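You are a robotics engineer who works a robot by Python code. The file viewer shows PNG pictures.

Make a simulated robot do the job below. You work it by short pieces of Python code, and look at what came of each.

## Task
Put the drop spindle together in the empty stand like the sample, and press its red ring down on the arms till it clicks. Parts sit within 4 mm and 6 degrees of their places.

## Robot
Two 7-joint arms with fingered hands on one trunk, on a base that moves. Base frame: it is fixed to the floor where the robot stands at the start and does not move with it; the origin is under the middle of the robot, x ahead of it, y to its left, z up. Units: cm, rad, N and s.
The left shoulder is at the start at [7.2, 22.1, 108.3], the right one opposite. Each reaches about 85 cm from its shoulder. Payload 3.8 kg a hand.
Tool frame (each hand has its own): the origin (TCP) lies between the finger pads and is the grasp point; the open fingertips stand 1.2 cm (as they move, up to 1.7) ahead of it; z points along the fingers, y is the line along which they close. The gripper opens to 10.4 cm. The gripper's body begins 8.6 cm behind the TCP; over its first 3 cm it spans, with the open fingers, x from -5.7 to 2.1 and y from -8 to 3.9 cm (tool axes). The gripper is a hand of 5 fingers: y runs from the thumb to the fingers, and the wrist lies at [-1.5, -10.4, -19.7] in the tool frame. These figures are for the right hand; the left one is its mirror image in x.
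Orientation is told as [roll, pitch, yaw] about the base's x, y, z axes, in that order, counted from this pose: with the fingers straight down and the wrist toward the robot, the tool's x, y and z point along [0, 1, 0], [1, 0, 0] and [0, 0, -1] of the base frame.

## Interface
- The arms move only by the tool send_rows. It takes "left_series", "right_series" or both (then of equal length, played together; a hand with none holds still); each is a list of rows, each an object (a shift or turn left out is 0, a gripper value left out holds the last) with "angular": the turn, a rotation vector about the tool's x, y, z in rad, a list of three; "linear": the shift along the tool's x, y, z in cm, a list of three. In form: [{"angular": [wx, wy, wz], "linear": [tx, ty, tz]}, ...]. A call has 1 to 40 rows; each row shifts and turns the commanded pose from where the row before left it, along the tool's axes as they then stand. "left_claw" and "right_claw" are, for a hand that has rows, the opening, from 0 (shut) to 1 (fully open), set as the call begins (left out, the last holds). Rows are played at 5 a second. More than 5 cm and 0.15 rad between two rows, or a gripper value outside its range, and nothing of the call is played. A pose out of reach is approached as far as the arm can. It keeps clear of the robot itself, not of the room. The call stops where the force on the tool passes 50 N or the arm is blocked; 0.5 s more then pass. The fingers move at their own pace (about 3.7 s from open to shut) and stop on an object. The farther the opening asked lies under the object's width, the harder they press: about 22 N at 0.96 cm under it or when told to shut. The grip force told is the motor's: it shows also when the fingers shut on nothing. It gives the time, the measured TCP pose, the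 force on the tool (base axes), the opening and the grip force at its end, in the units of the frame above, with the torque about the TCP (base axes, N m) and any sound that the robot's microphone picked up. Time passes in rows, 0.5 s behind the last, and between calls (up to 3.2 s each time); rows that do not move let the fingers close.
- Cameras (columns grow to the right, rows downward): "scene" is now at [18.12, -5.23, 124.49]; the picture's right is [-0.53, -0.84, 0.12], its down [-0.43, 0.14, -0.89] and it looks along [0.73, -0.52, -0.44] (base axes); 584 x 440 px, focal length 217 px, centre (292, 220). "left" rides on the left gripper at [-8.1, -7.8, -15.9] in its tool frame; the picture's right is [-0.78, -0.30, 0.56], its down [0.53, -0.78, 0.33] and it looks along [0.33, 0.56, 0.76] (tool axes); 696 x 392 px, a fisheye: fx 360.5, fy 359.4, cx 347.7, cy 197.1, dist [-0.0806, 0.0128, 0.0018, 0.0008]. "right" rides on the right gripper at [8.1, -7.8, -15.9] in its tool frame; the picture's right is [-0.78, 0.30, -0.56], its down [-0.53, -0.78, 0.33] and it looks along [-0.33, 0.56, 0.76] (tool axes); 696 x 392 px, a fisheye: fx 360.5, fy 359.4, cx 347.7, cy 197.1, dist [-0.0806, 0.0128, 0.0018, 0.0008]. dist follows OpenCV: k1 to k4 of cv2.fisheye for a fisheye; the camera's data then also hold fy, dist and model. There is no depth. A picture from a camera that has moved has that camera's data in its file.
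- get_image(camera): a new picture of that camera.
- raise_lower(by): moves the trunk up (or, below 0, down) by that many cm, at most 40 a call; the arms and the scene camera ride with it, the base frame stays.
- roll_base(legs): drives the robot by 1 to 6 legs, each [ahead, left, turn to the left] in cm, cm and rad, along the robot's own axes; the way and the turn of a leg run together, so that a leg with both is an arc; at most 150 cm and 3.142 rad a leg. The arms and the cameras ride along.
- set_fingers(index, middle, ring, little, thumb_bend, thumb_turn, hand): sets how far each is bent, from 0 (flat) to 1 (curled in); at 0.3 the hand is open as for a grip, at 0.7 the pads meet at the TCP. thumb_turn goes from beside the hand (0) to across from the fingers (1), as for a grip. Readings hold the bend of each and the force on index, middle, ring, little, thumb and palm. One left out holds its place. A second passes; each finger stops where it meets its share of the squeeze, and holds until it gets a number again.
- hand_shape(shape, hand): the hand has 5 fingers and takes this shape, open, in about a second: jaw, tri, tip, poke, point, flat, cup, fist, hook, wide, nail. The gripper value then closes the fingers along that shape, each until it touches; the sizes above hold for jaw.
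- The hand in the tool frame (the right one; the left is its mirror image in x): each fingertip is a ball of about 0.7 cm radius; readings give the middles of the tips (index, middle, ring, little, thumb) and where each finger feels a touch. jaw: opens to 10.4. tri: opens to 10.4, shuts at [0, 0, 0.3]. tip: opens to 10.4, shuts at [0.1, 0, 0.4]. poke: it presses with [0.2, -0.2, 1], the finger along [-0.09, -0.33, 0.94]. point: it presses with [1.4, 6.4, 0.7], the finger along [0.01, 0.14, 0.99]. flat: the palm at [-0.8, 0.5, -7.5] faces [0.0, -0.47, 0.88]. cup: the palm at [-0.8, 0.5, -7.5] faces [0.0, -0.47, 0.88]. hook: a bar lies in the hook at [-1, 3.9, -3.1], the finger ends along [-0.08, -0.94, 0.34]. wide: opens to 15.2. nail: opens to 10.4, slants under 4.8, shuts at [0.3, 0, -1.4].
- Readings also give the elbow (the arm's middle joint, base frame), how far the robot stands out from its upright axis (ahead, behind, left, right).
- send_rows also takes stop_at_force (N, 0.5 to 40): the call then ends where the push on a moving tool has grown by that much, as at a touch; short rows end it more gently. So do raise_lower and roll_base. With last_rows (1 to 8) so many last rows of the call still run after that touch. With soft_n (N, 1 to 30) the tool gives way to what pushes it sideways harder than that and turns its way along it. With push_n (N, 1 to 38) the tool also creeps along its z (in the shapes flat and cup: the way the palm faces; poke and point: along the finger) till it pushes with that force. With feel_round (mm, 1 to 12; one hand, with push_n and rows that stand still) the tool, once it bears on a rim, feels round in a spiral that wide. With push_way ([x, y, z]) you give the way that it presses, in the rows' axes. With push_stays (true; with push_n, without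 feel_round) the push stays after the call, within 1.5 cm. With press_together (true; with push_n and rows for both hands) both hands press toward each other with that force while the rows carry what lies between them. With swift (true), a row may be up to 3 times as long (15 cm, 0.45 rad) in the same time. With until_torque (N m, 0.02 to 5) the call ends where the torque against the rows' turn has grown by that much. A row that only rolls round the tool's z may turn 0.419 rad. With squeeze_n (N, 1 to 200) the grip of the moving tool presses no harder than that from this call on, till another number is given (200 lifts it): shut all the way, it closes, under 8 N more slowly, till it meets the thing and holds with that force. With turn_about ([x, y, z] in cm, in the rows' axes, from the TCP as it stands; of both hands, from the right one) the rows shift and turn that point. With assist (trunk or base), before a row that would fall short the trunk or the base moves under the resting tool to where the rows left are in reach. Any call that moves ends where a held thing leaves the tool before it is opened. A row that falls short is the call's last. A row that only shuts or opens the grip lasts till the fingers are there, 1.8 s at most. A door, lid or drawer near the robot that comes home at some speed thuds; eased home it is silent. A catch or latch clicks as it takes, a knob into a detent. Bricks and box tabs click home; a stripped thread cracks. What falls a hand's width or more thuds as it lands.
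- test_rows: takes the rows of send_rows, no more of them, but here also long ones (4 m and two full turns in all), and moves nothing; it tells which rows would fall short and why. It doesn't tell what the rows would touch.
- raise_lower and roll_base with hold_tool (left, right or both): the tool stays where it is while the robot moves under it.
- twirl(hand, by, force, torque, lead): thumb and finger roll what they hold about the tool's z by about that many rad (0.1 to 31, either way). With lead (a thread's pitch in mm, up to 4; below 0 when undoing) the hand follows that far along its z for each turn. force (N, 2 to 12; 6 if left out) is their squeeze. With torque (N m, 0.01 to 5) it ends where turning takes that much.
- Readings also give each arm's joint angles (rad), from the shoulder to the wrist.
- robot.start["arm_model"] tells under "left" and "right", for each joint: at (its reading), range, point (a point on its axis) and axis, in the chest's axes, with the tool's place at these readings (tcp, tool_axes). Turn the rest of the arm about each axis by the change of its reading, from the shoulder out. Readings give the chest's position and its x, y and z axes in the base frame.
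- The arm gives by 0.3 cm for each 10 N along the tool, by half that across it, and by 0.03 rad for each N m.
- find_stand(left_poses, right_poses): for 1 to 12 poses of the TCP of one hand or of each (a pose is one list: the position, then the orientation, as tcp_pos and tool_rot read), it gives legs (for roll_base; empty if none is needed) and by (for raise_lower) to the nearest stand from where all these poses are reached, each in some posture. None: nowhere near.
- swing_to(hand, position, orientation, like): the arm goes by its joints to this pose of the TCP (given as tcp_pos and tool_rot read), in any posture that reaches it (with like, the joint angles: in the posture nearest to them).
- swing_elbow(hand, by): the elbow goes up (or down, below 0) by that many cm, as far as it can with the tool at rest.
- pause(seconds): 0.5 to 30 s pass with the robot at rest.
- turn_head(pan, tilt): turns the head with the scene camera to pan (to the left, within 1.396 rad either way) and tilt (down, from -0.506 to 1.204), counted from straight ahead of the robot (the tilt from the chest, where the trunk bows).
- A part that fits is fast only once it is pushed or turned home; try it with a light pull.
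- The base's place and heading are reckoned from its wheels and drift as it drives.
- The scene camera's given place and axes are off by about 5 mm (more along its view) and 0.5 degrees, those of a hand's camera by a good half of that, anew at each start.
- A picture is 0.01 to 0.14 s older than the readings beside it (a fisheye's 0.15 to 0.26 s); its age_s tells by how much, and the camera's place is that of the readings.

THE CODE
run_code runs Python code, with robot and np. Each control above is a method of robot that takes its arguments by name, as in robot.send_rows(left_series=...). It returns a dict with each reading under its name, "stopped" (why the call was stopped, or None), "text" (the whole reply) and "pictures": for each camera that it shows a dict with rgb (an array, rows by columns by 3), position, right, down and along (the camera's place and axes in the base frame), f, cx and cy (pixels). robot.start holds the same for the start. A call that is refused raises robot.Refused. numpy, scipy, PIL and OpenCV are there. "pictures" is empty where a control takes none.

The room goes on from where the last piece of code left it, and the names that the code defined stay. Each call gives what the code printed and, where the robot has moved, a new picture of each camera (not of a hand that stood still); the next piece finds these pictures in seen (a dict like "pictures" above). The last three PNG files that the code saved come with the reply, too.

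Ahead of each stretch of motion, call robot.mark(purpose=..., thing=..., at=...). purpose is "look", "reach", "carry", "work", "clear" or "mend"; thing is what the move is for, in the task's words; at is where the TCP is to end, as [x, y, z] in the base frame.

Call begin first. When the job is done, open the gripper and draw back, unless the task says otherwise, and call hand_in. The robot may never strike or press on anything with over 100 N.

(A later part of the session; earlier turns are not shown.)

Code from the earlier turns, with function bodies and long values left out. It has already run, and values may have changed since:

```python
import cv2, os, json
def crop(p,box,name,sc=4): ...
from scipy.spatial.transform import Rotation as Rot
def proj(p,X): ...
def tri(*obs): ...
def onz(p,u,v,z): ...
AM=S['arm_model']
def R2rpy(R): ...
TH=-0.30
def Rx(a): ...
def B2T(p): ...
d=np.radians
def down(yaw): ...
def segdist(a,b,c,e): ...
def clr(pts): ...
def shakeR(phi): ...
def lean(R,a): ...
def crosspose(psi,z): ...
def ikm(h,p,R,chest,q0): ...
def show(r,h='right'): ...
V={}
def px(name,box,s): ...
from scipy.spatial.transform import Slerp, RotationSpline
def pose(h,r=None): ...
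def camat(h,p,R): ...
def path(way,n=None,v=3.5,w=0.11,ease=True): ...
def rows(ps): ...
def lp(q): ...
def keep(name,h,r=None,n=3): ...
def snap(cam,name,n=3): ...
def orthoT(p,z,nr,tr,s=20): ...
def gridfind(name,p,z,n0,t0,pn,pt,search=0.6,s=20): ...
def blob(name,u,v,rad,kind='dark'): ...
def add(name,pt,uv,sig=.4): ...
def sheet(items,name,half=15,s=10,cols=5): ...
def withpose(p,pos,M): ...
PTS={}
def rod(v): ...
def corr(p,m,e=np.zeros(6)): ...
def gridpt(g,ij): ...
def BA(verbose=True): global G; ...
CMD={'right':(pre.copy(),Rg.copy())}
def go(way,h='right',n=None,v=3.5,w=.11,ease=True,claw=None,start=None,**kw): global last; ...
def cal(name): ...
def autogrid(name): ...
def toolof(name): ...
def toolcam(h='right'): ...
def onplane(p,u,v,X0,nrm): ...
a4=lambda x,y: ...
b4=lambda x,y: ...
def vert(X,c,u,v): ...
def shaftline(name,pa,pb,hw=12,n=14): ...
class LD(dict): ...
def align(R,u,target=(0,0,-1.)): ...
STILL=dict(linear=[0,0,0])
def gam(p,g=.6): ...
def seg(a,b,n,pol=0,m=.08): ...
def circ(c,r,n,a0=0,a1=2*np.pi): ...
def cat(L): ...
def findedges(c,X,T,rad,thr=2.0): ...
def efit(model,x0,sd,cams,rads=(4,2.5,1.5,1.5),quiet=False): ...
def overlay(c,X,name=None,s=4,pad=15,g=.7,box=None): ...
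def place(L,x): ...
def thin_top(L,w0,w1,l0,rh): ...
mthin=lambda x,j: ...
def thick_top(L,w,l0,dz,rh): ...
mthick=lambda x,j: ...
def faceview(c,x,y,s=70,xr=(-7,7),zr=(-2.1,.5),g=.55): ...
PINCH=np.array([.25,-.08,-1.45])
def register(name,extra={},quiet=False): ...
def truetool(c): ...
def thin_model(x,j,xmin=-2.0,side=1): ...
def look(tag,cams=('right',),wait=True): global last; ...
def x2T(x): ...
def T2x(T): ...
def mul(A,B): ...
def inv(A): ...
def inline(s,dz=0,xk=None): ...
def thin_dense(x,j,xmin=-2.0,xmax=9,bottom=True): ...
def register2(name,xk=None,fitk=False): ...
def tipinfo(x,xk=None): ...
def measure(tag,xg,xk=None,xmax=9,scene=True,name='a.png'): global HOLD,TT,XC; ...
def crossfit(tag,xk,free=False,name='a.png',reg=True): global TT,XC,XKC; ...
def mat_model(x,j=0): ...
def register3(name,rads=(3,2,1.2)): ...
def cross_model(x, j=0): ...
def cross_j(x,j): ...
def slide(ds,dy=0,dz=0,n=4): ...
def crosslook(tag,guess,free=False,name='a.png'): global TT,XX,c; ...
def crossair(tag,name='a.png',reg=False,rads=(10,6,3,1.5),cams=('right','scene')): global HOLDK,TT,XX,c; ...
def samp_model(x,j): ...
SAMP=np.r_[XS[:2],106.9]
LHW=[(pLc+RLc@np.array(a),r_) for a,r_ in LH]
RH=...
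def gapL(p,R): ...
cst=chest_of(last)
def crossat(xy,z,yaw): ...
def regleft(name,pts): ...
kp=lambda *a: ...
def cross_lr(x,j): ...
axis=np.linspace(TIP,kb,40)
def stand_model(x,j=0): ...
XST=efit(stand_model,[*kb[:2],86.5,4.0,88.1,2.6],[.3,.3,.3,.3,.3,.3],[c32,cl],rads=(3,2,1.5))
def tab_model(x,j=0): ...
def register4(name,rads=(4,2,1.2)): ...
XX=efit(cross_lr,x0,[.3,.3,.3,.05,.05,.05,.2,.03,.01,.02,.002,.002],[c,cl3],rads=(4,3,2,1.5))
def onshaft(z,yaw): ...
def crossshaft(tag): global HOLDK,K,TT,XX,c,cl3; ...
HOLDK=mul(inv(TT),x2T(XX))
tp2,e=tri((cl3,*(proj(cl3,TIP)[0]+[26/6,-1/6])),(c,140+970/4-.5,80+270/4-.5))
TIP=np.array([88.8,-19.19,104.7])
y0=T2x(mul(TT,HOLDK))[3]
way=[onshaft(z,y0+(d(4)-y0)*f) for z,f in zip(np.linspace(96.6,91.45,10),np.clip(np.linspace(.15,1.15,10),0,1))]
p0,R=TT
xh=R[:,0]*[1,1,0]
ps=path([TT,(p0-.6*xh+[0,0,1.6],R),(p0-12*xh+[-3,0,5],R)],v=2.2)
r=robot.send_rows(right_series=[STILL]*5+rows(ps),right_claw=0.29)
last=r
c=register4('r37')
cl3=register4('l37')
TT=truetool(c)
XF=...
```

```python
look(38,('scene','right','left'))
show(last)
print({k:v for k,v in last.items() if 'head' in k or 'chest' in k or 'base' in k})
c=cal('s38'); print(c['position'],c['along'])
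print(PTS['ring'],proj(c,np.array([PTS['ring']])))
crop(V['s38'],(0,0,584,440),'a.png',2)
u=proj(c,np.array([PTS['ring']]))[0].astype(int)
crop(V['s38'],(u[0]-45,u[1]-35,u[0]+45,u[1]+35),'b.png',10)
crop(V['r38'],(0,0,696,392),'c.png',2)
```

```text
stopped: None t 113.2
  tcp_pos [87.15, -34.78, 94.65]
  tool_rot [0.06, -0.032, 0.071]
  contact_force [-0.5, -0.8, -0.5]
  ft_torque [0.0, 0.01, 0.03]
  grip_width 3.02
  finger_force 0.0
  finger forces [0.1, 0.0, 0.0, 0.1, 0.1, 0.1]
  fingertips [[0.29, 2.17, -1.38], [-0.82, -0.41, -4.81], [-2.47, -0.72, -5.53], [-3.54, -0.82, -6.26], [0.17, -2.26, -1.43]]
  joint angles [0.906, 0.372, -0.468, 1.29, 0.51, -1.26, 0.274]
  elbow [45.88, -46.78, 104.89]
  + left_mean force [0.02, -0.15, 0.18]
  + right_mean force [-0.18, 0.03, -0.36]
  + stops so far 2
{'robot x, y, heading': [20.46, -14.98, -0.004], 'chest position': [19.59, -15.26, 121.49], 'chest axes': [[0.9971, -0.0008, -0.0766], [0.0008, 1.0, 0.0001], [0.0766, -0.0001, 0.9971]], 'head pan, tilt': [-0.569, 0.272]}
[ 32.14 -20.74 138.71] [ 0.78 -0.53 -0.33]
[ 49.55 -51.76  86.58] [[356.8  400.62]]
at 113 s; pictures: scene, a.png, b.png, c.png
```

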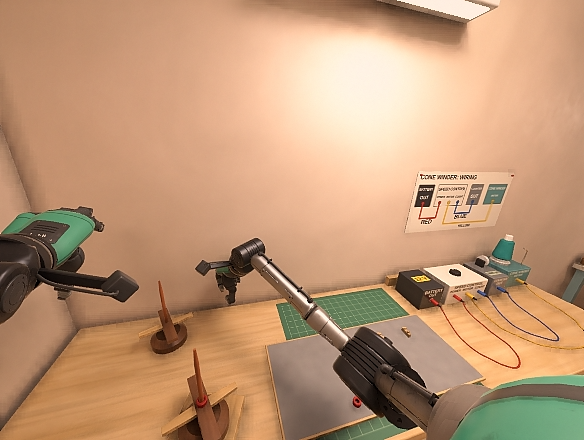

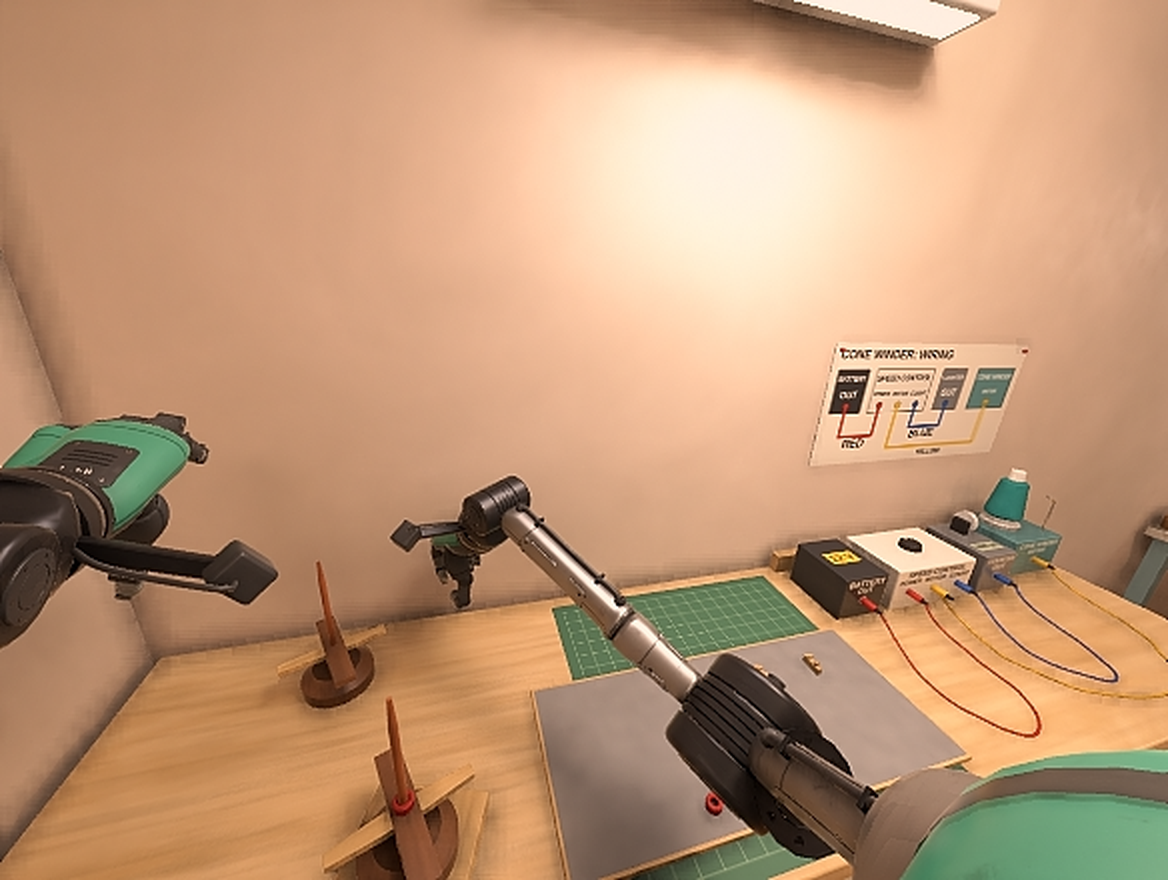

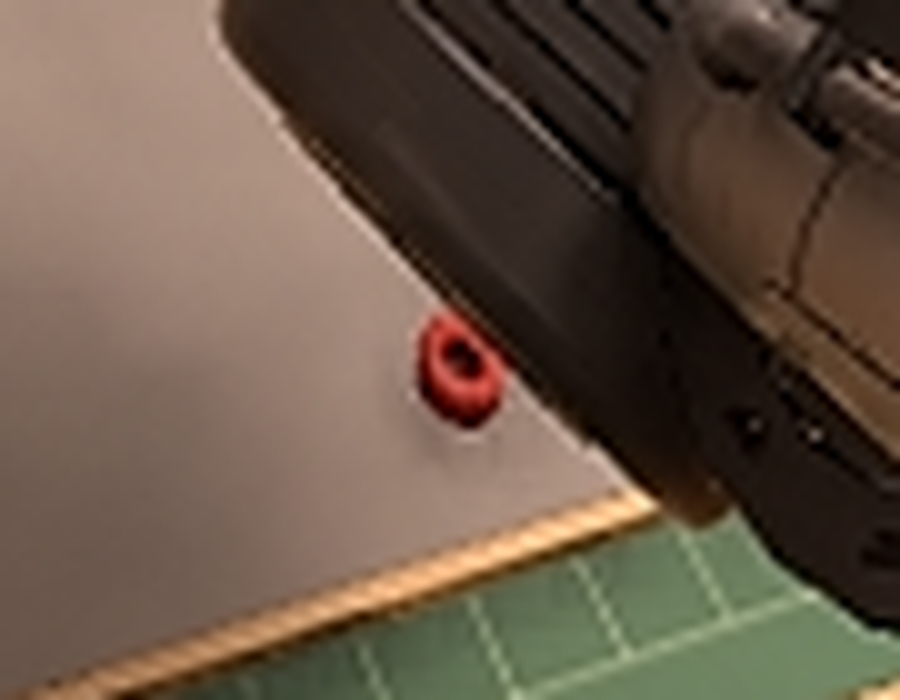

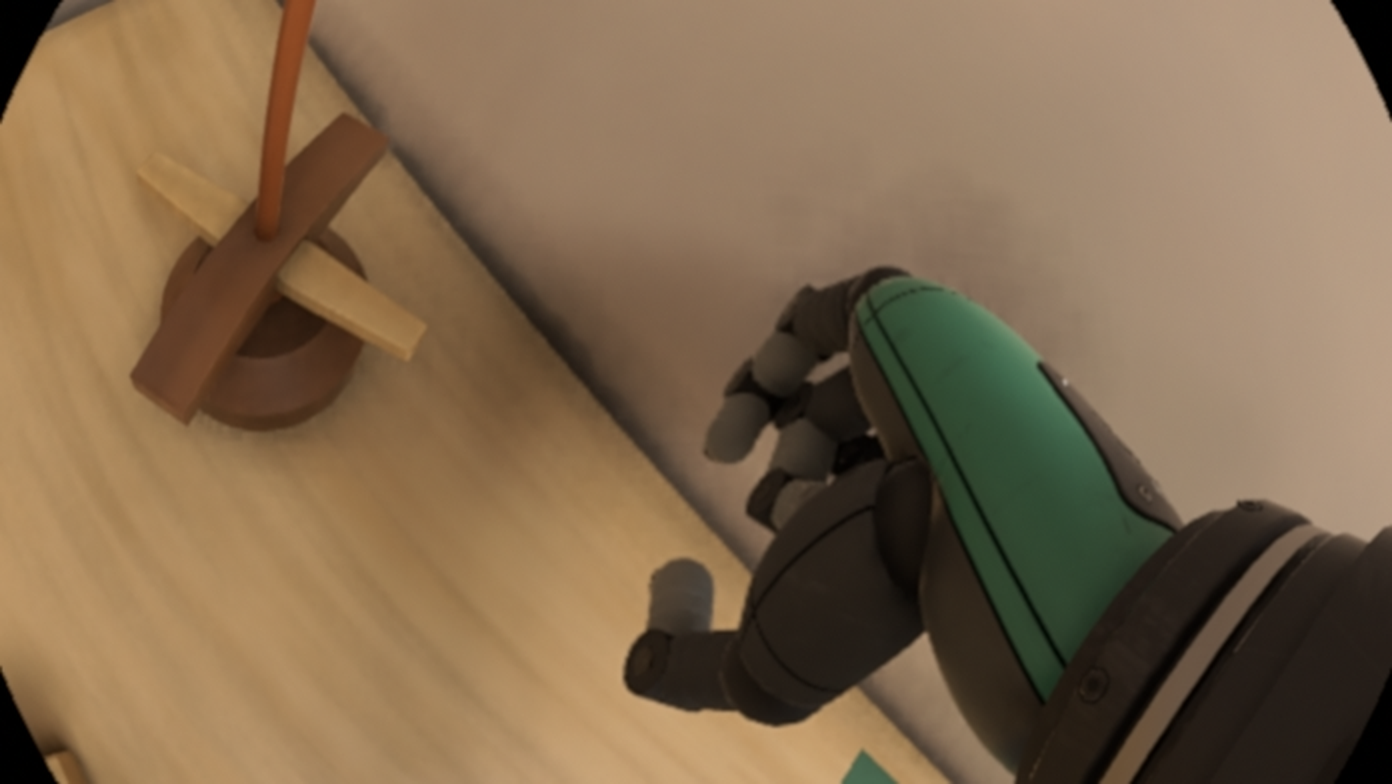

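```python
print(list(V.keys()))
RG=np.array(PTS['ring'])
for k in V:
    c=cal(k); u=proj(c,RG[None])[0]
    dd=RG-c['position']
    if dd@c['along']>0 and 0<u[0]<c['rgb'].shape[1] and 0<u[1]<c['rgb'].shape[0] and c['cam']!='scene': print(k,u.round(),np.linalg.norm(dd).round(1))
print(RH, LHW)
qn=np.array(last['right_joint angles'])
for psi in (20,30,40,50):
  for ln in (20,27):
    R=lean(down(TH+d(psi)),d(ln))@Rx(d(-4)); p=RG-R@PINCH
    q,e,pts=ikm('right',p,R,cst,qn); print('pick',psi,ln,p.round(1),q.round(2),round(e,2),clr(pts),pts[3].round(0))
for psi in (10,20,30,40):
  for z in (105.5,92):
    R=lean(down(TH+d(psi)),d(27))@Rx(d(-4)); p=np.array([88.8,-19.19,z])-R@PINCH
    q,e,pts=ikm('right',p,R,cst,qn); print('place',psi,z,p.round(1),q.round(2),round(e,2),clr(pts),gapL(p,R))
print(AM['right']['range'])
```

```text
['r1', 'l1', 's1', 'r2', 'l2', 's2', 'r3', 'l3', 's3', 'r4', 's4', 'r5', 'r6', 'r7', 's7', 'r8', 'r9', 'r10', 'r11', 's11', 'r12', 's12', 'l12', 'r13', 's13', 'l13', 'r14', 'l14', 'r15', 'r16', 'l16', 's16', 'r17', 'r18', 's18', 'r19', 'r20', 's20', 'l20', 'r21', 'r22', 's22', 'r23', 's23', 'r24', 's24', 'r25', 's25', 'r26', 's26', 'r27', 's27', 'r28', 's28', 'r29', 's29', 'r30', 's30', 'r31', 's31', 'r32', 's32', 'l32', 'r33', 's33', 'l33', 'r34', 'l34', 's34', 'r35', 'l35', 's35', 'r36', 'l36', 's36', 'r37', 'l37', 's37', 's38', 'r38', 'l38']
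r1 [140. 319.] 56.6
r2 [106. 318.] 43.0
r3 [ 21. 310.] 33.1
[([8.6, -8.6, -17], 2.5), ([4, -8, -16.5], 1.5), ([7, -10.5, -20], 1), ([-1.5, -6, -14], 4), ([-1.5, -10.4, -19.7], 6.5), ([1.3, 3, -8.3], 1.2), ([1, 4.5, -4], 1), ([0.3, -4.5, -3], 1.1), ([0.5, -3.5, -10], 2)] [(array([ 82.24, -11.66, 122.71]), 0.8), (array([ 82.63, -10.28, 123.19]), 0.8), (array([ 82.71,  -8.69, 124.12]), 0.8), (array([ 81.25, -12.52, 124.13]), 0.9), (array([ 79.11, -12.94, 125.48]), 1), (array([ 74.14, -12.6 , 126.72]), 1.2), (array([ 74.1 ,  -7.19, 115.57]), 0.9), (array([ 72.28,  -7.56, 117.54]), 1), (array([ 70.35,  -8.55, 120.42]), 1.4), (array([ 68.57,  -9.75, 124.12]), 2), (array([ 70.39, -10.61, 127.19]), 2.3), (array([ 64.36,  -7.53, 126.01]), 4), (array([ 58.8 , -16.41, 123.2 ]), 2.5), (array([ 60.32, -12.27, 124.73]), 1.5)]
pick 20 20 [ 49.7 -51.5  85.1] [ 0.75  1.97 -1.58  2.22  1.02  0.07  0.73] 0.0 43.3 [ 18. -65. 128.]
pick 20 27 [ 49.7 -51.3  85.2] [ 1.4   2.02 -2.08  2.15  2.37 -0.24 -0.69] 0.0 43.3 [ 13. -65. 122.]
pick 30 20 [ 49.7 -51.5  85.1] [ 1.45  2.01 -2.07  2.15  2.12 -0.34 -0.62] 0.0 43.3 [ 13. -65. 122.]
pick 30 27 [ 49.6 -51.3  85.2] [ 1.5   1.98 -2.11  2.07  2.39 -0.43 -0.81] 0.0 43.3 [ 14. -65. 121.]
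pick 40 20 [ 49.6 -51.5  85.1] [ 1.48  1.95 -2.06  2.07  2.26 -0.49 -0.85] 0.0 43.3 [ 15. -65. 121.]
pick 40 27 [ 49.5 -51.3  85.2] [ 1.55  1.92 -2.12  1.98  2.42 -0.6  -0.93] 0.0 43.3 [ 16. -66. 120.]
pick 50 20 [ 49.6 -51.4  85.1] [ 1.45  1.88 -2.01  1.99  2.36 -0.63 -1.03] 0.0 43.3 [ 17. -66. 121.]
pick 50 27 [ 49.5 -51.3  85.2] [ 1.57  1.85 -2.12  1.9   2.45 -0.75 -1.03] 0.0 43.3 [ 18. -66. 120.]
place 10 105.5 [ 89.  -18.8 104.1] [ 1.12  0.25 -0.69  1.26  0.59 -1.19  0.9 ] 0.0 14.1 1.8
place 10 92 [ 89.  -18.8  90.6] [ 0.95  0.24 -0.76  1.14  0.53 -0.9   0.89] 0.0 10.3 9.7
place 20 105.5 [ 89.  -18.8 104.1] [ 1.15  0.26 -0.67  1.19  0.78 -1.14  0.66] 0.0 15.5 3.2
place 20 92 [ 89.  -18.8  90.6] [ 0.98  0.24 -0.75  1.05  0.76 -0.86  0.58] 0.0 12.2 11.0
place 30 105.5 [ 88.9 -18.7 104.1] [ 1.18  0.24 -0.64  1.07  0.95 -1.13  0.39] 0.0 16.6 4.8
place 30 92 [ 88.9 -18.7  90.6] [ 1.05  0.23 -0.75  0.92  1.02 -0.86  0.25] 0.0 13.6 12.4
place 40 105.5 [ 88.8 -18.7 104.1] [ 1.25  0.2  -0.63  0.89  1.12 -1.16  0.11] 0.0 17.4 6.3
place 40 92 [ 88.8 -18.7  90.6] [ 1.13  0.17 -0.74  0.71  1.24 -0.91 -0.1 ] 0.0 14.1 14.0
[[-1.15192, 2.96706], [-0.40143, 2.56563], [-2.56563, 2.56563], [0.03491, 2.51327], [-2.86234, 2.86234], [-2.00713, 2.00713], [-3.00197, 3.00197]]
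at 113 s; pictures: none, as the robot has not moved
```

```python
crop(gam(cal('r2'),.7),(20,240,260,392),'a.png',5)
for k in ('s3','s12','s16','s20','s31','s32'):
    u=proj(cal(k),RG[None])[0].astype(int); print(k,u)
u=proj(cal('s3'),RG[None])[0].astype(int)
crop(V['s3'],(u[0]-70,u[1]-70,u[0]+110,u[1]+39),'b.png',6)
u=proj(cal('s38'),np.array([[61.8,-22.9,92]]))[0].astype(int)
crop(V['s38'],(u[0]-50,u[1]-65,u[0]+50,u[1]+35),'c.png',8)
```

```text
s3 [356 400]
s12 [356 400]
s16 [356 400]
s20 [356 400]
s31 [356 400]
s32 [356 400]
at 113 s; pictures: a.png, b.png, c.png
```

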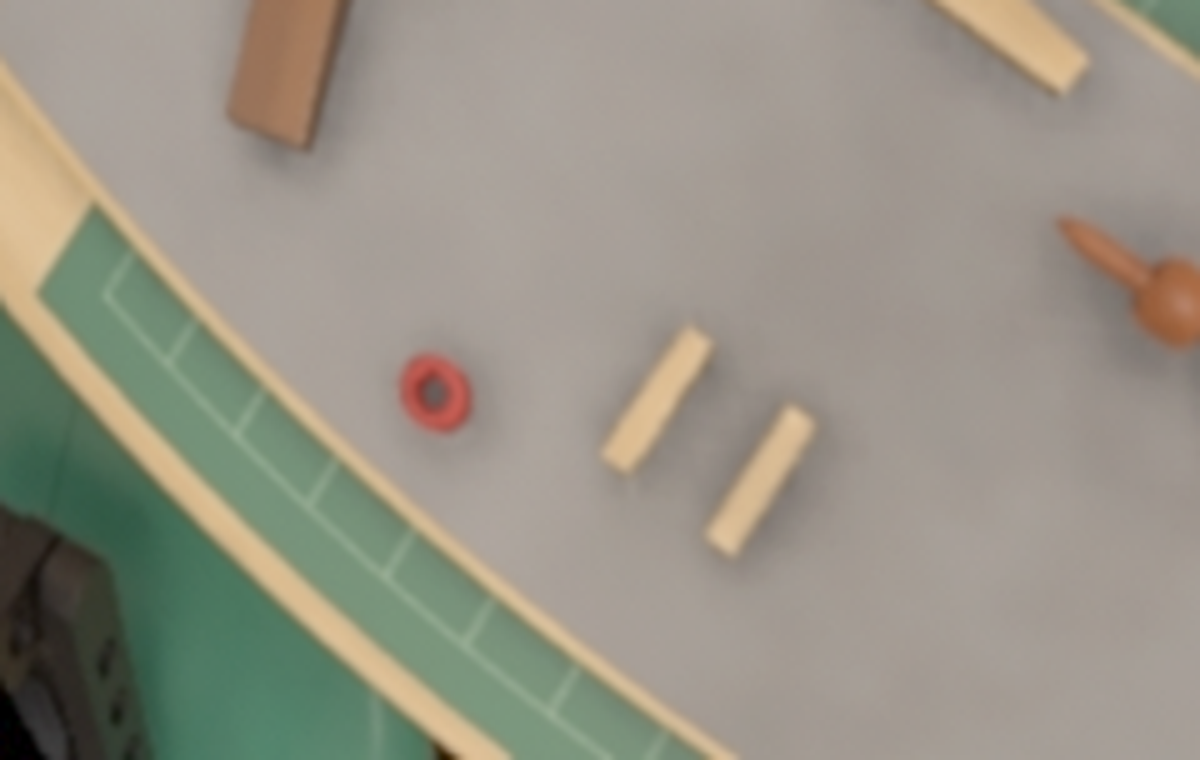

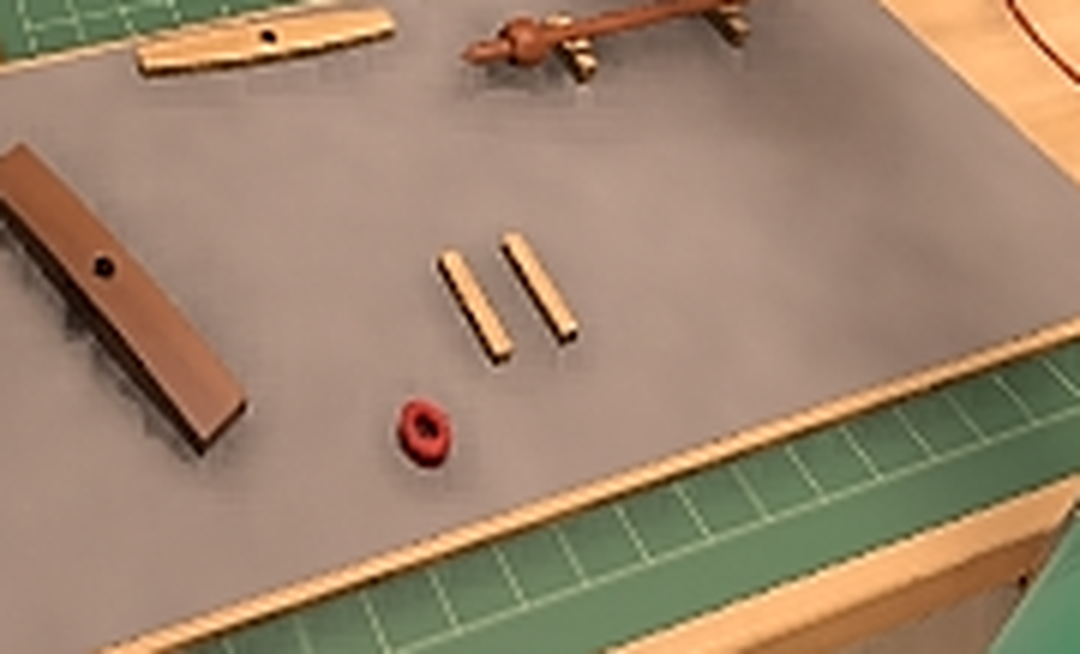

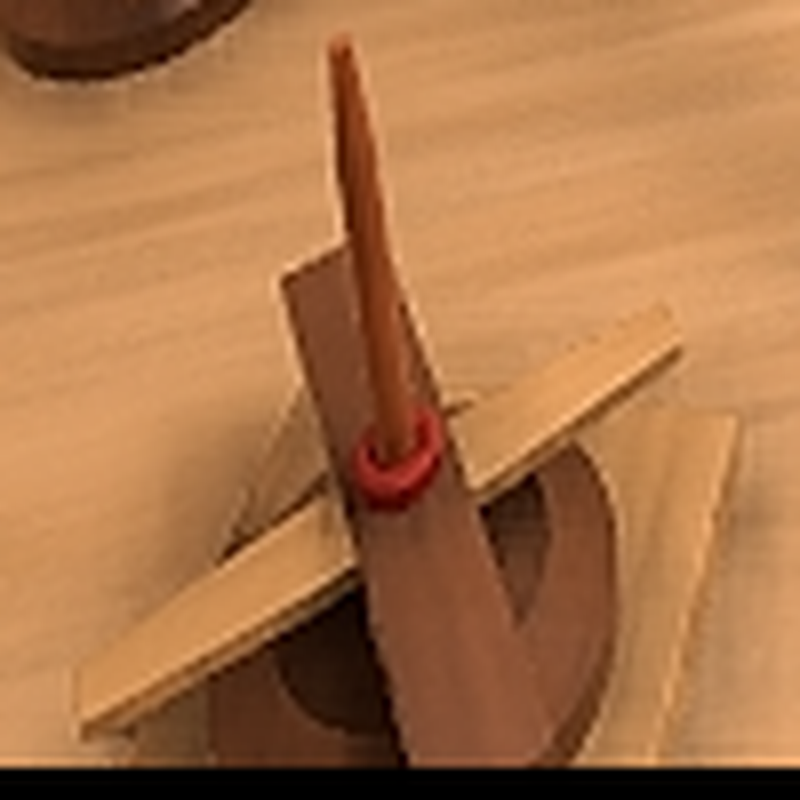

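```python
LN=d(27)
def Rring(psi): return lean(down(TH+d(psi)),LN)@Rx(d(-2.5))
Rp=Rring(48); PN=np.array([.25,-.06,-1.4])
pg=np.array([RG[0],RG[1],85.8+.68])-Rp@PN
ph=pg+[0,0,4.0]
p0,R0_=CMD['right']
Rm=Slerp([0,1],Rot.from_matrix([R0_,Rp]))(.55).as_matrix()
way=[(np.array([68,-45,95.]),Rm),(ph,Rp)]
ps=path([CMD['right']]+way)
t=robot.test_rows(right_series=rows(ps)); print(len(ps),t['text'])
print([round(min(segdist(p+R@np.array(a),p+R@np.array(a)+1e-3,SAMP,SAMP*[1,1,0]+[0,0,85])-r_ for a,r_ in RH),1) for p,R in ps])
```

```text
16 every row is in reach
right fingertips at the last pose, as now bent (base frame): [[51.4, -50.4, 90.9], [50.3, -53.8, 93.4], [50.9, -55.6, 93.3], [51.5, -56.8, 93.3], [47.5, -52.6, 90.9]]
[np.float64(14.4), np.float64(13.9), np.float64(13.1), np.float64(12.7), np.float64(13.3), np.float64(14.6), np.float64(16.5), np.float64(18.7), np.float64(21.1), np.float64(22.3), np.float64(22.7), np.float64(23.5), np.float64(24.5), np.float64(25.7), np.float64(26.8), np.float64(27.3)]
at 113 s; pictures: scene
```

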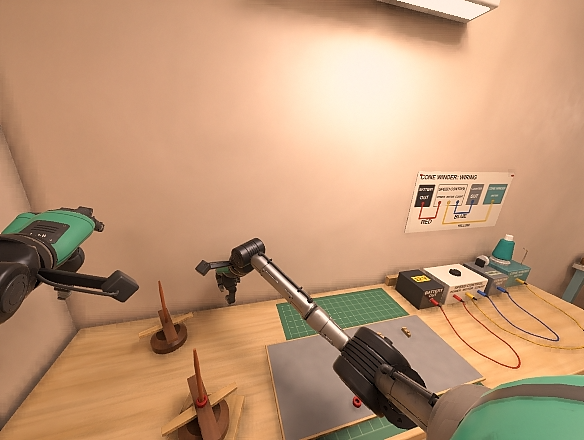

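```python
print(CMD['right'][0],R2rpy(CMD['right'][1]),pose('right')[0])
robot.mark(purpose='reach',thing='red ring',at=pg.tolist())
r=go(way); show(r); print(ph,R2rpy(Rp))
look(39,('right','scene'))
c=cal('r39'); u=proj(c,RG[None])[0]; print(u)
crop(gam(c,.7),(int(u[0])-90,int(u[1])-110,int(u[0])+130,min(392,int(u[1])+50)),'a.png',5)
```

```text
[ 87.1  -34.79  94.73] [ 0.06 -0.05  0.07] [ 87.15 -34.78  94.65]
stopped: None t 116.7
  tcp_pos [49.4, -50.79, 89.6]
  tool_rot [0.482, -0.032, 0.511]
  contact_force [1.3, 0.3, -0.5]
  ft_torque [0.03, 0.05, 0.01]
  grip_width 3.02
  finger_force 0.1
  finger forces [0.1, 0.1, 0.0, 0.0, 0.0, 0.0]
  fingertips [[0.29, 2.17, -1.38], [-0.82, -0.41, -4.81], [-2.47, -0.72, -5.53], [-3.54, -0.82, -6.26], [0.17, -2.26, -1.43]]
  joint angles [-0.435, 0.583, 0.696, 2.012, 1.557, -1.559, -0.513]
  elbow [14.34, -55.28, 99.84]
  + right joints allow a turn about the tool's z of [3.142, -2.618]
  + stops so far 2
[ 49.44 -51.35  89.12] [ 0.47 -0.04  0.52]
[346.97 289.09]
at 117 s; pictures: scene, right, a.png
```

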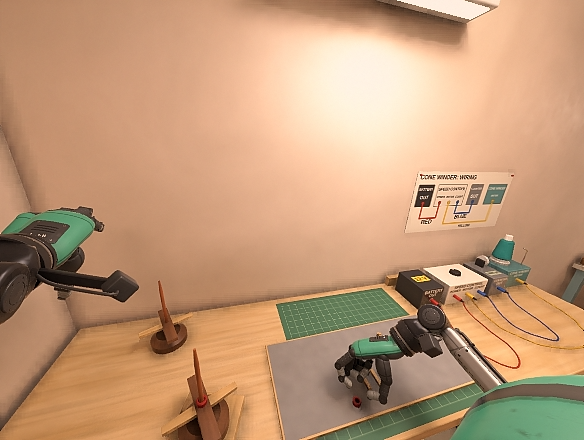

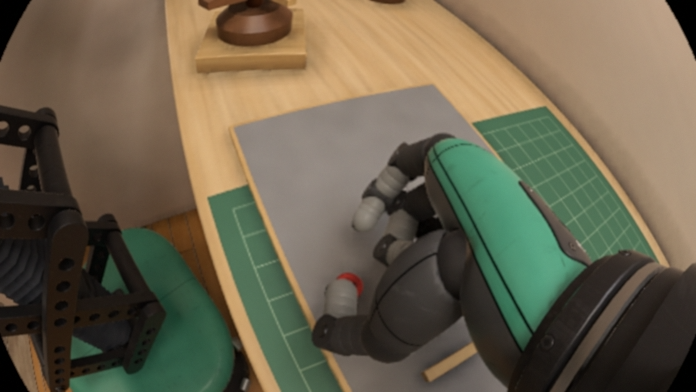

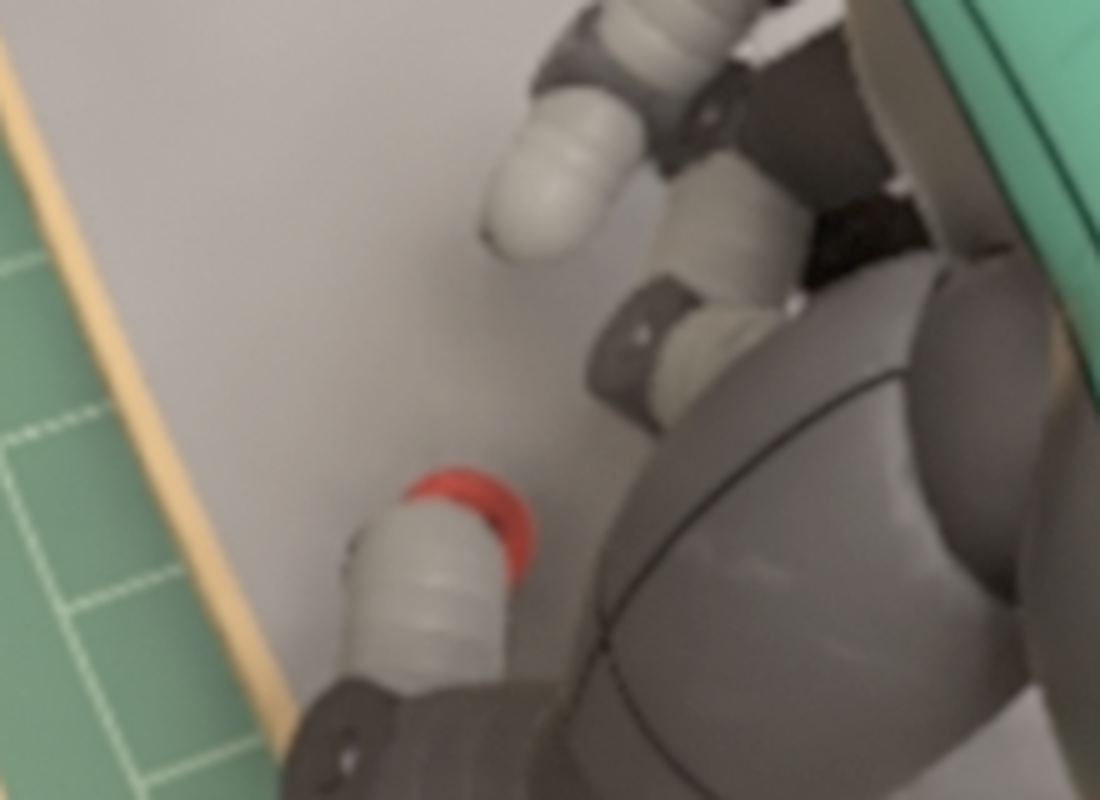

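```python
CMD['right']=pose('right'); print(CMD['right'][0])
c=register3('r39'); print(truetool(c)[0],R2rpy(truetool(c)[1]))
def ringpts(C,ro=.95,ri=.42,h=.7,R=np.eye(3),n=24):
    a=np.linspace(0,2*np.pi,n,endpoint=False); U=np.c_[np.cos(a),np.sin(a),0*a]
    return np.array(C)+np.vstack([ro*U,ri*U,ro*U-[0,0,h]])@R.T
overlay(c,ringpts(RG),'a.png',14,pad=12)
overlay(cal('s39'),ringpts(RG,n=12),'b.png',14,box=(325,355,400,420))
```

```text
[ 49.39 -50.8   89.57]
reg r39 [-0.19 -0.05  0.01] [-3.68  1.68  0.41] 0.09958481781403224
[ 49.12 -50.97  89.71] [ 0.48 -0.03  0.51]
at 117 s; pictures: a.png, b.png
```

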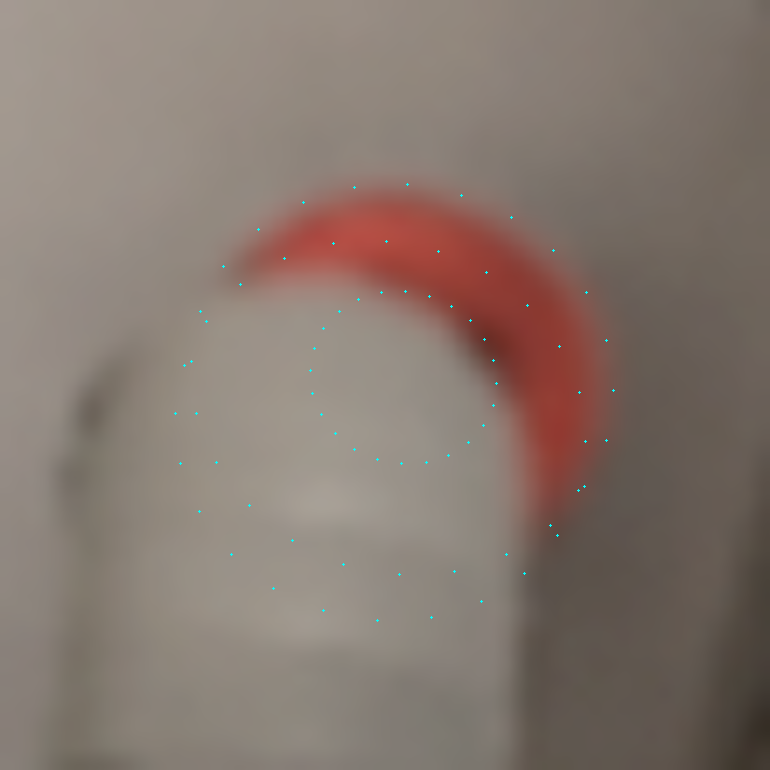

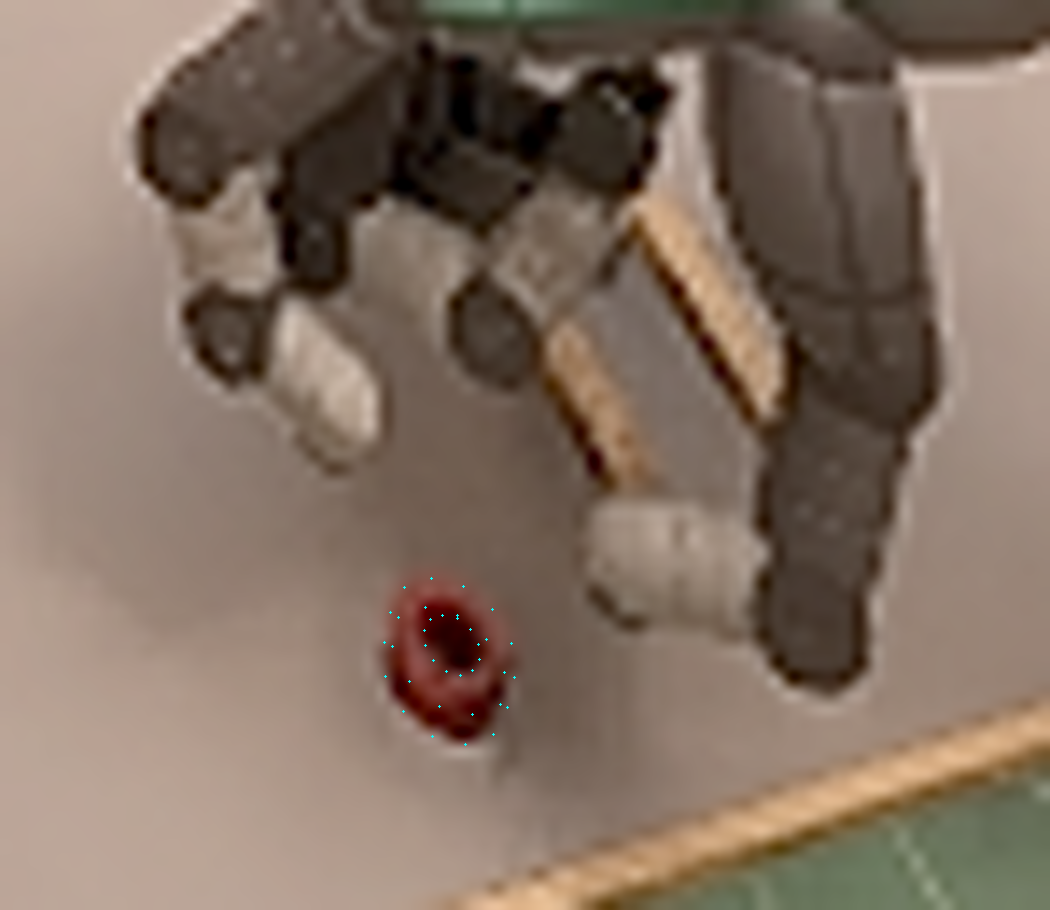

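```python
TT=truetool(c)
r=go([(pg+[0,0,.8],Rp)],start=TT,n=5,stop_at_force=5); show(r)
look(40,('right','scene'))
c=register3('r40'); TT=truetool(c); print(TT[0],R2rpy(TT[1]),'pinch',TT[0]+TT[1]@PN)
for f in last['right_fingertips']: print(TT[0]+TT[1]@np.array(f))
overlay(c,ringpts(RG),'a.png',7,box=(300,180,420,330))
overlay(cal('s40'),ringpts(RG,n=12),'b.png',14,box=(325,360,400,425))
```

```text
stopped: None t 119.2
  tcp_pos [49.65, -51.22, 85.67]
  tool_rot [0.475, -0.043, 0.518]
  contact_force [0.4, -0.6, 0.2]
  ft_torque [-0.01, 0.01, 0.0]
  grip_width 3.02
  finger_force 0.1
  finger forces [0.0, 0.0, 0.1, 0.0, 0.1, 0.1]
  fingertips [[0.29, 2.17, -1.38], [-0.82, -0.41, -4.81], [-2.47, -0.72, -5.53], [-3.54, -0.82, -6.26], [0.17, -2.26, -1.43]]
  joint angles [-0.421, 0.562, 0.634, 1.92, 1.524, -1.511, -0.627]
  elbow [14.3, -54.43, 99.32]
  + right joints allow a turn about the tool's z of [3.142, -2.618]
  + stops so far 2
reg r40 [-0.16 -0.    0.06] [-0.62  0.96 -0.61] 0.09789368833364623
[ 49.46 -51.45  85.85] [ 0.47 -0.04  0.52] pinch [ 49.56 -51.87  87.21]
[ 51.47 -50.72  87.31]
[ 50.41 -54.27  89.74]
[ 51.03 -55.98  89.62]
[ 51.58 -57.15  89.78]
[ 47.7  -53.03  87.1 ]
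at 120 s; pictures: scene, right, a.png, b.png
```

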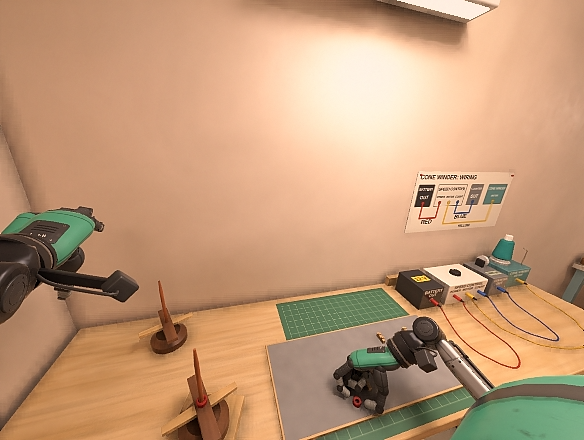

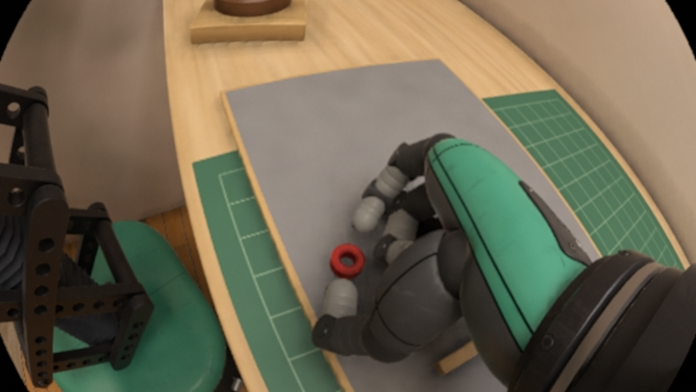

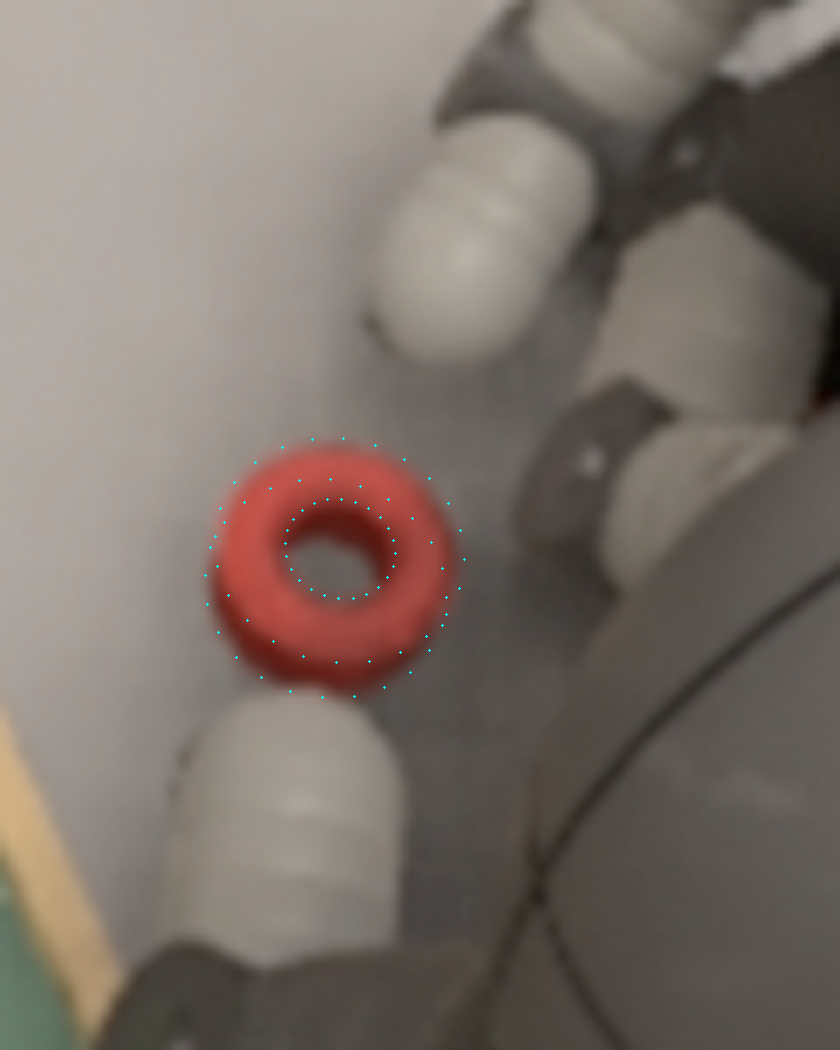

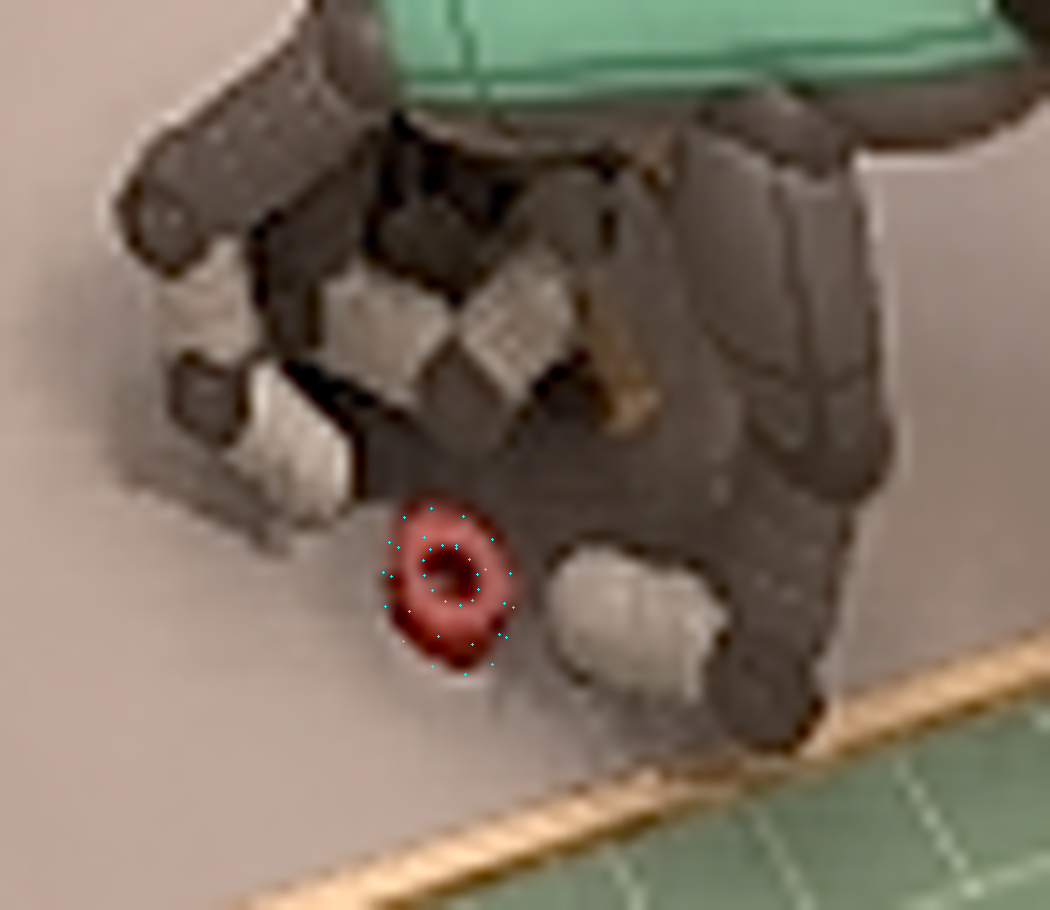

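```python
def sph(c,P,r,n=24):
    v=P-c['position']; v/=np.linalg.norm(v); a=np.cross(v,[0,0,1.]); a/=np.linalg.norm(a); b=np.cross(v,a); t=np.linspace(0,2*np.pi,n,endpoint=False)
    return P+r*(np.outer(np.cos(t),a)+np.outer(np.sin(t),b))
F=[TT[0]+TT[1]@np.array(f) for f in last['right_fingertips']]
NL=[TT[0]+TT[1]@np.array(a) for a in ([.29,1.45,-1.05],[.17,-1.55,-1.05])]
overlay(c,np.vstack([sph(c,F[0],.7),sph(c,F[4],.7),F[0],F[4],NL]),'a.png',8,box=(305,190,400,325))
def redmask(c):
    im=c['rgb'].astype(float); return im[...,0]-.5*(im[...,1]+im[...,2])
for k,cc in (('r40',c),('s40',cal('s40'))):
    u=proj(cc,RG[None]-[0,0,.35])[0]; m=redmask(cc); yy,xx=np.mgrid[:m.shape[0],:m.shape[1]]
    w=(m>(45 if k[0]=='r' else 55))&(np.hypot(xx-u[0],yy-u[1])<(24 if k[0]=='r' else 9))
    cn=max(cv2.findContours(w.astype(np.uint8),cv2.RETR_EXTERNAL,cv2.CHAIN_APPROX_NONE)[0],key=len); e=cv2.fitEllipse(cn); print(k,u,e,onz(cc,*e[0],86.18))
```

```text
r40 [347.11 260.65] ((346.7244567871094, 259.82769775390625), (33.70997619628906, 34.08124923706055), 78.89341735839844) [ 49.59 -51.7   86.18]
s40 [356.5  401.65] ((356.4858093261719, 400.81781005859375), (7.112187385559082, 9.625968933105469), 165.1981964111328) [ 49.68 -51.92  86.18]
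at 120 s; pictures: a.png
```

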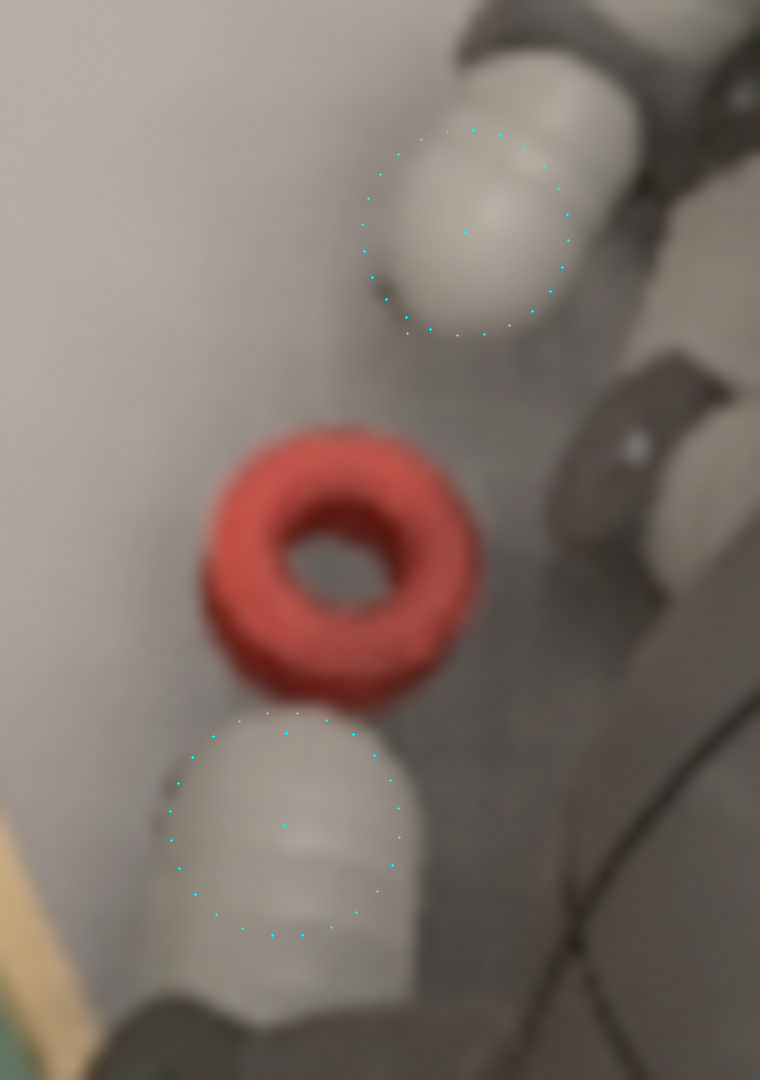

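```python
dn=(TT[1].T@np.array([0,0,-1.])).tolist()
sh=TT[1].T@np.array([.04,.135,-.45])
r=robot.send_rows(right_series=[{'linear':(sh/2).tolist()}]*2+[{'linear':[0,0,0]}]*3,push_n=2.5,push_way=dn,right_claw=.25); last=r; show(r)
print({k:v for k,v in r.items() if 'touch' in k})
```

```text
stopped: None t 121.1
  tcp_pos [49.85, -51.23, 85.28]
  tool_rot [0.472, -0.044, 0.52]
  contact_force [1.2, -1.5, 4.0]
  ft_torque [-0.04, 0.13, 0.03]
  grip_width 2.49
  finger_force 0.1
  finger forces [0.0, 0.1, 0.1, 0.1, 4.3, 0.0]
  fingertips [[0.16, 1.93, -1.37], [-0.91, -0.43, -4.68], [-2.47, -0.76, -5.51], [-3.62, -0.82, -6.04], [0.23, -1.99, -1.52]]
  joint angles [-0.417, 0.56, 0.623, 1.913, 1.515, -1.503, -0.632]
  elbow [14.42, -54.31, 99.25]
  + left_mean force [-0.11, -0.04, 0.11]
  + right_mean force [0.09, -0.96, 3.57]
  + right_touch [None, None, None, None, [-0.19, -2.22, -0.85]]
  + right joints allow a turn about the tool's z of [3.142, -2.618]
  + stops so far 2
{'right_touch': [None, None, None, None, [-0.19, -2.22, -0.85]]}
at 121 s; pictures: scene, right
```

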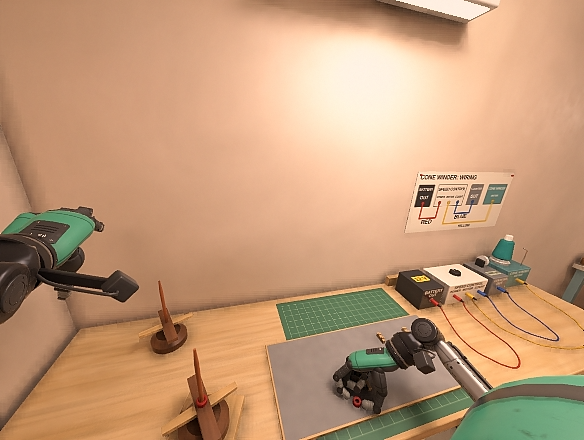

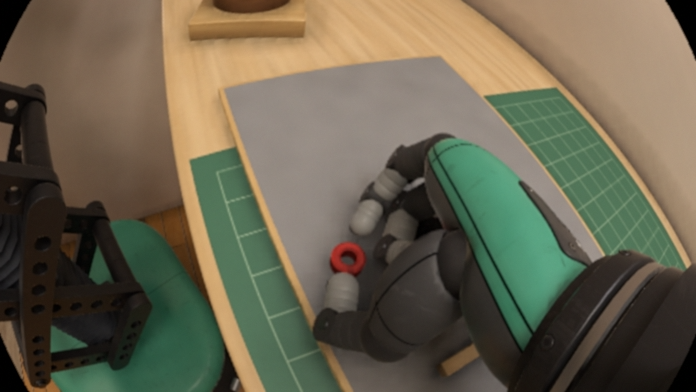

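```python
keep('r41','right'); keep('s41','scene')
c=register3('r41'); TT=truetool(c); print(TT[0],R2rpy(TT[1]),'pinch',TT[0]+TT[1]@PN)
F=[TT[0]+TT[1]@np.array(f) for f in last['right_fingertips']]; print(F[0],F[4],TT[0]+TT[1]@np.array([-0.19,-2.22,-0.85]))
def ringell(cc,u,rad=24,thr=45):
    m=redmask(cc); yy,xx=np.mgrid[:m.shape[0],:m.shape[1]]; w=(m>thr)&(np.hypot(xx-u[0],yy-u[1])<rad)
    cn=max(cv2.findContours(w.astype(np.uint8),cv2.RETR_EXTERNAL,cv2.CHAIN_APPROX_NONE)[0],key=len); return cv2.fitEllipse(cn)
e=ringell(c,(347,259)); print(e,onz(c,*e[0],86.2),onz(c,*e[0],86.35))
overlay(c,np.vstack([sph(c,F[0],.7),sph(c,F[4],.7),F[0],F[4]]),'a.png',8,box=(305,190,400,325))
crop(V['s41'],(325,365,400,425),'b.png',14)
```

```text
reg r41 [-0.18  0.05  0.06] [0.12 1.27 0.94] 0.1001473643496249
[ 49.6  -51.38  85.42] [ 0.47 -0.04  0.52] pinch [ 49.7  -51.79  86.77]
[ 51.46 -50.86  86.79] [ 48.06 -52.81  86.79] [ 47.92 -52.97  85.99]
((347.2731628417969, 257.513427734375), (31.417909622192383, 35.102420806884766), 98.5672836303711) [ 49.65 -51.66  86.2 ] [ 49.58 -51.69  86.35]
at 121 s; pictures: a.png, b.png
```

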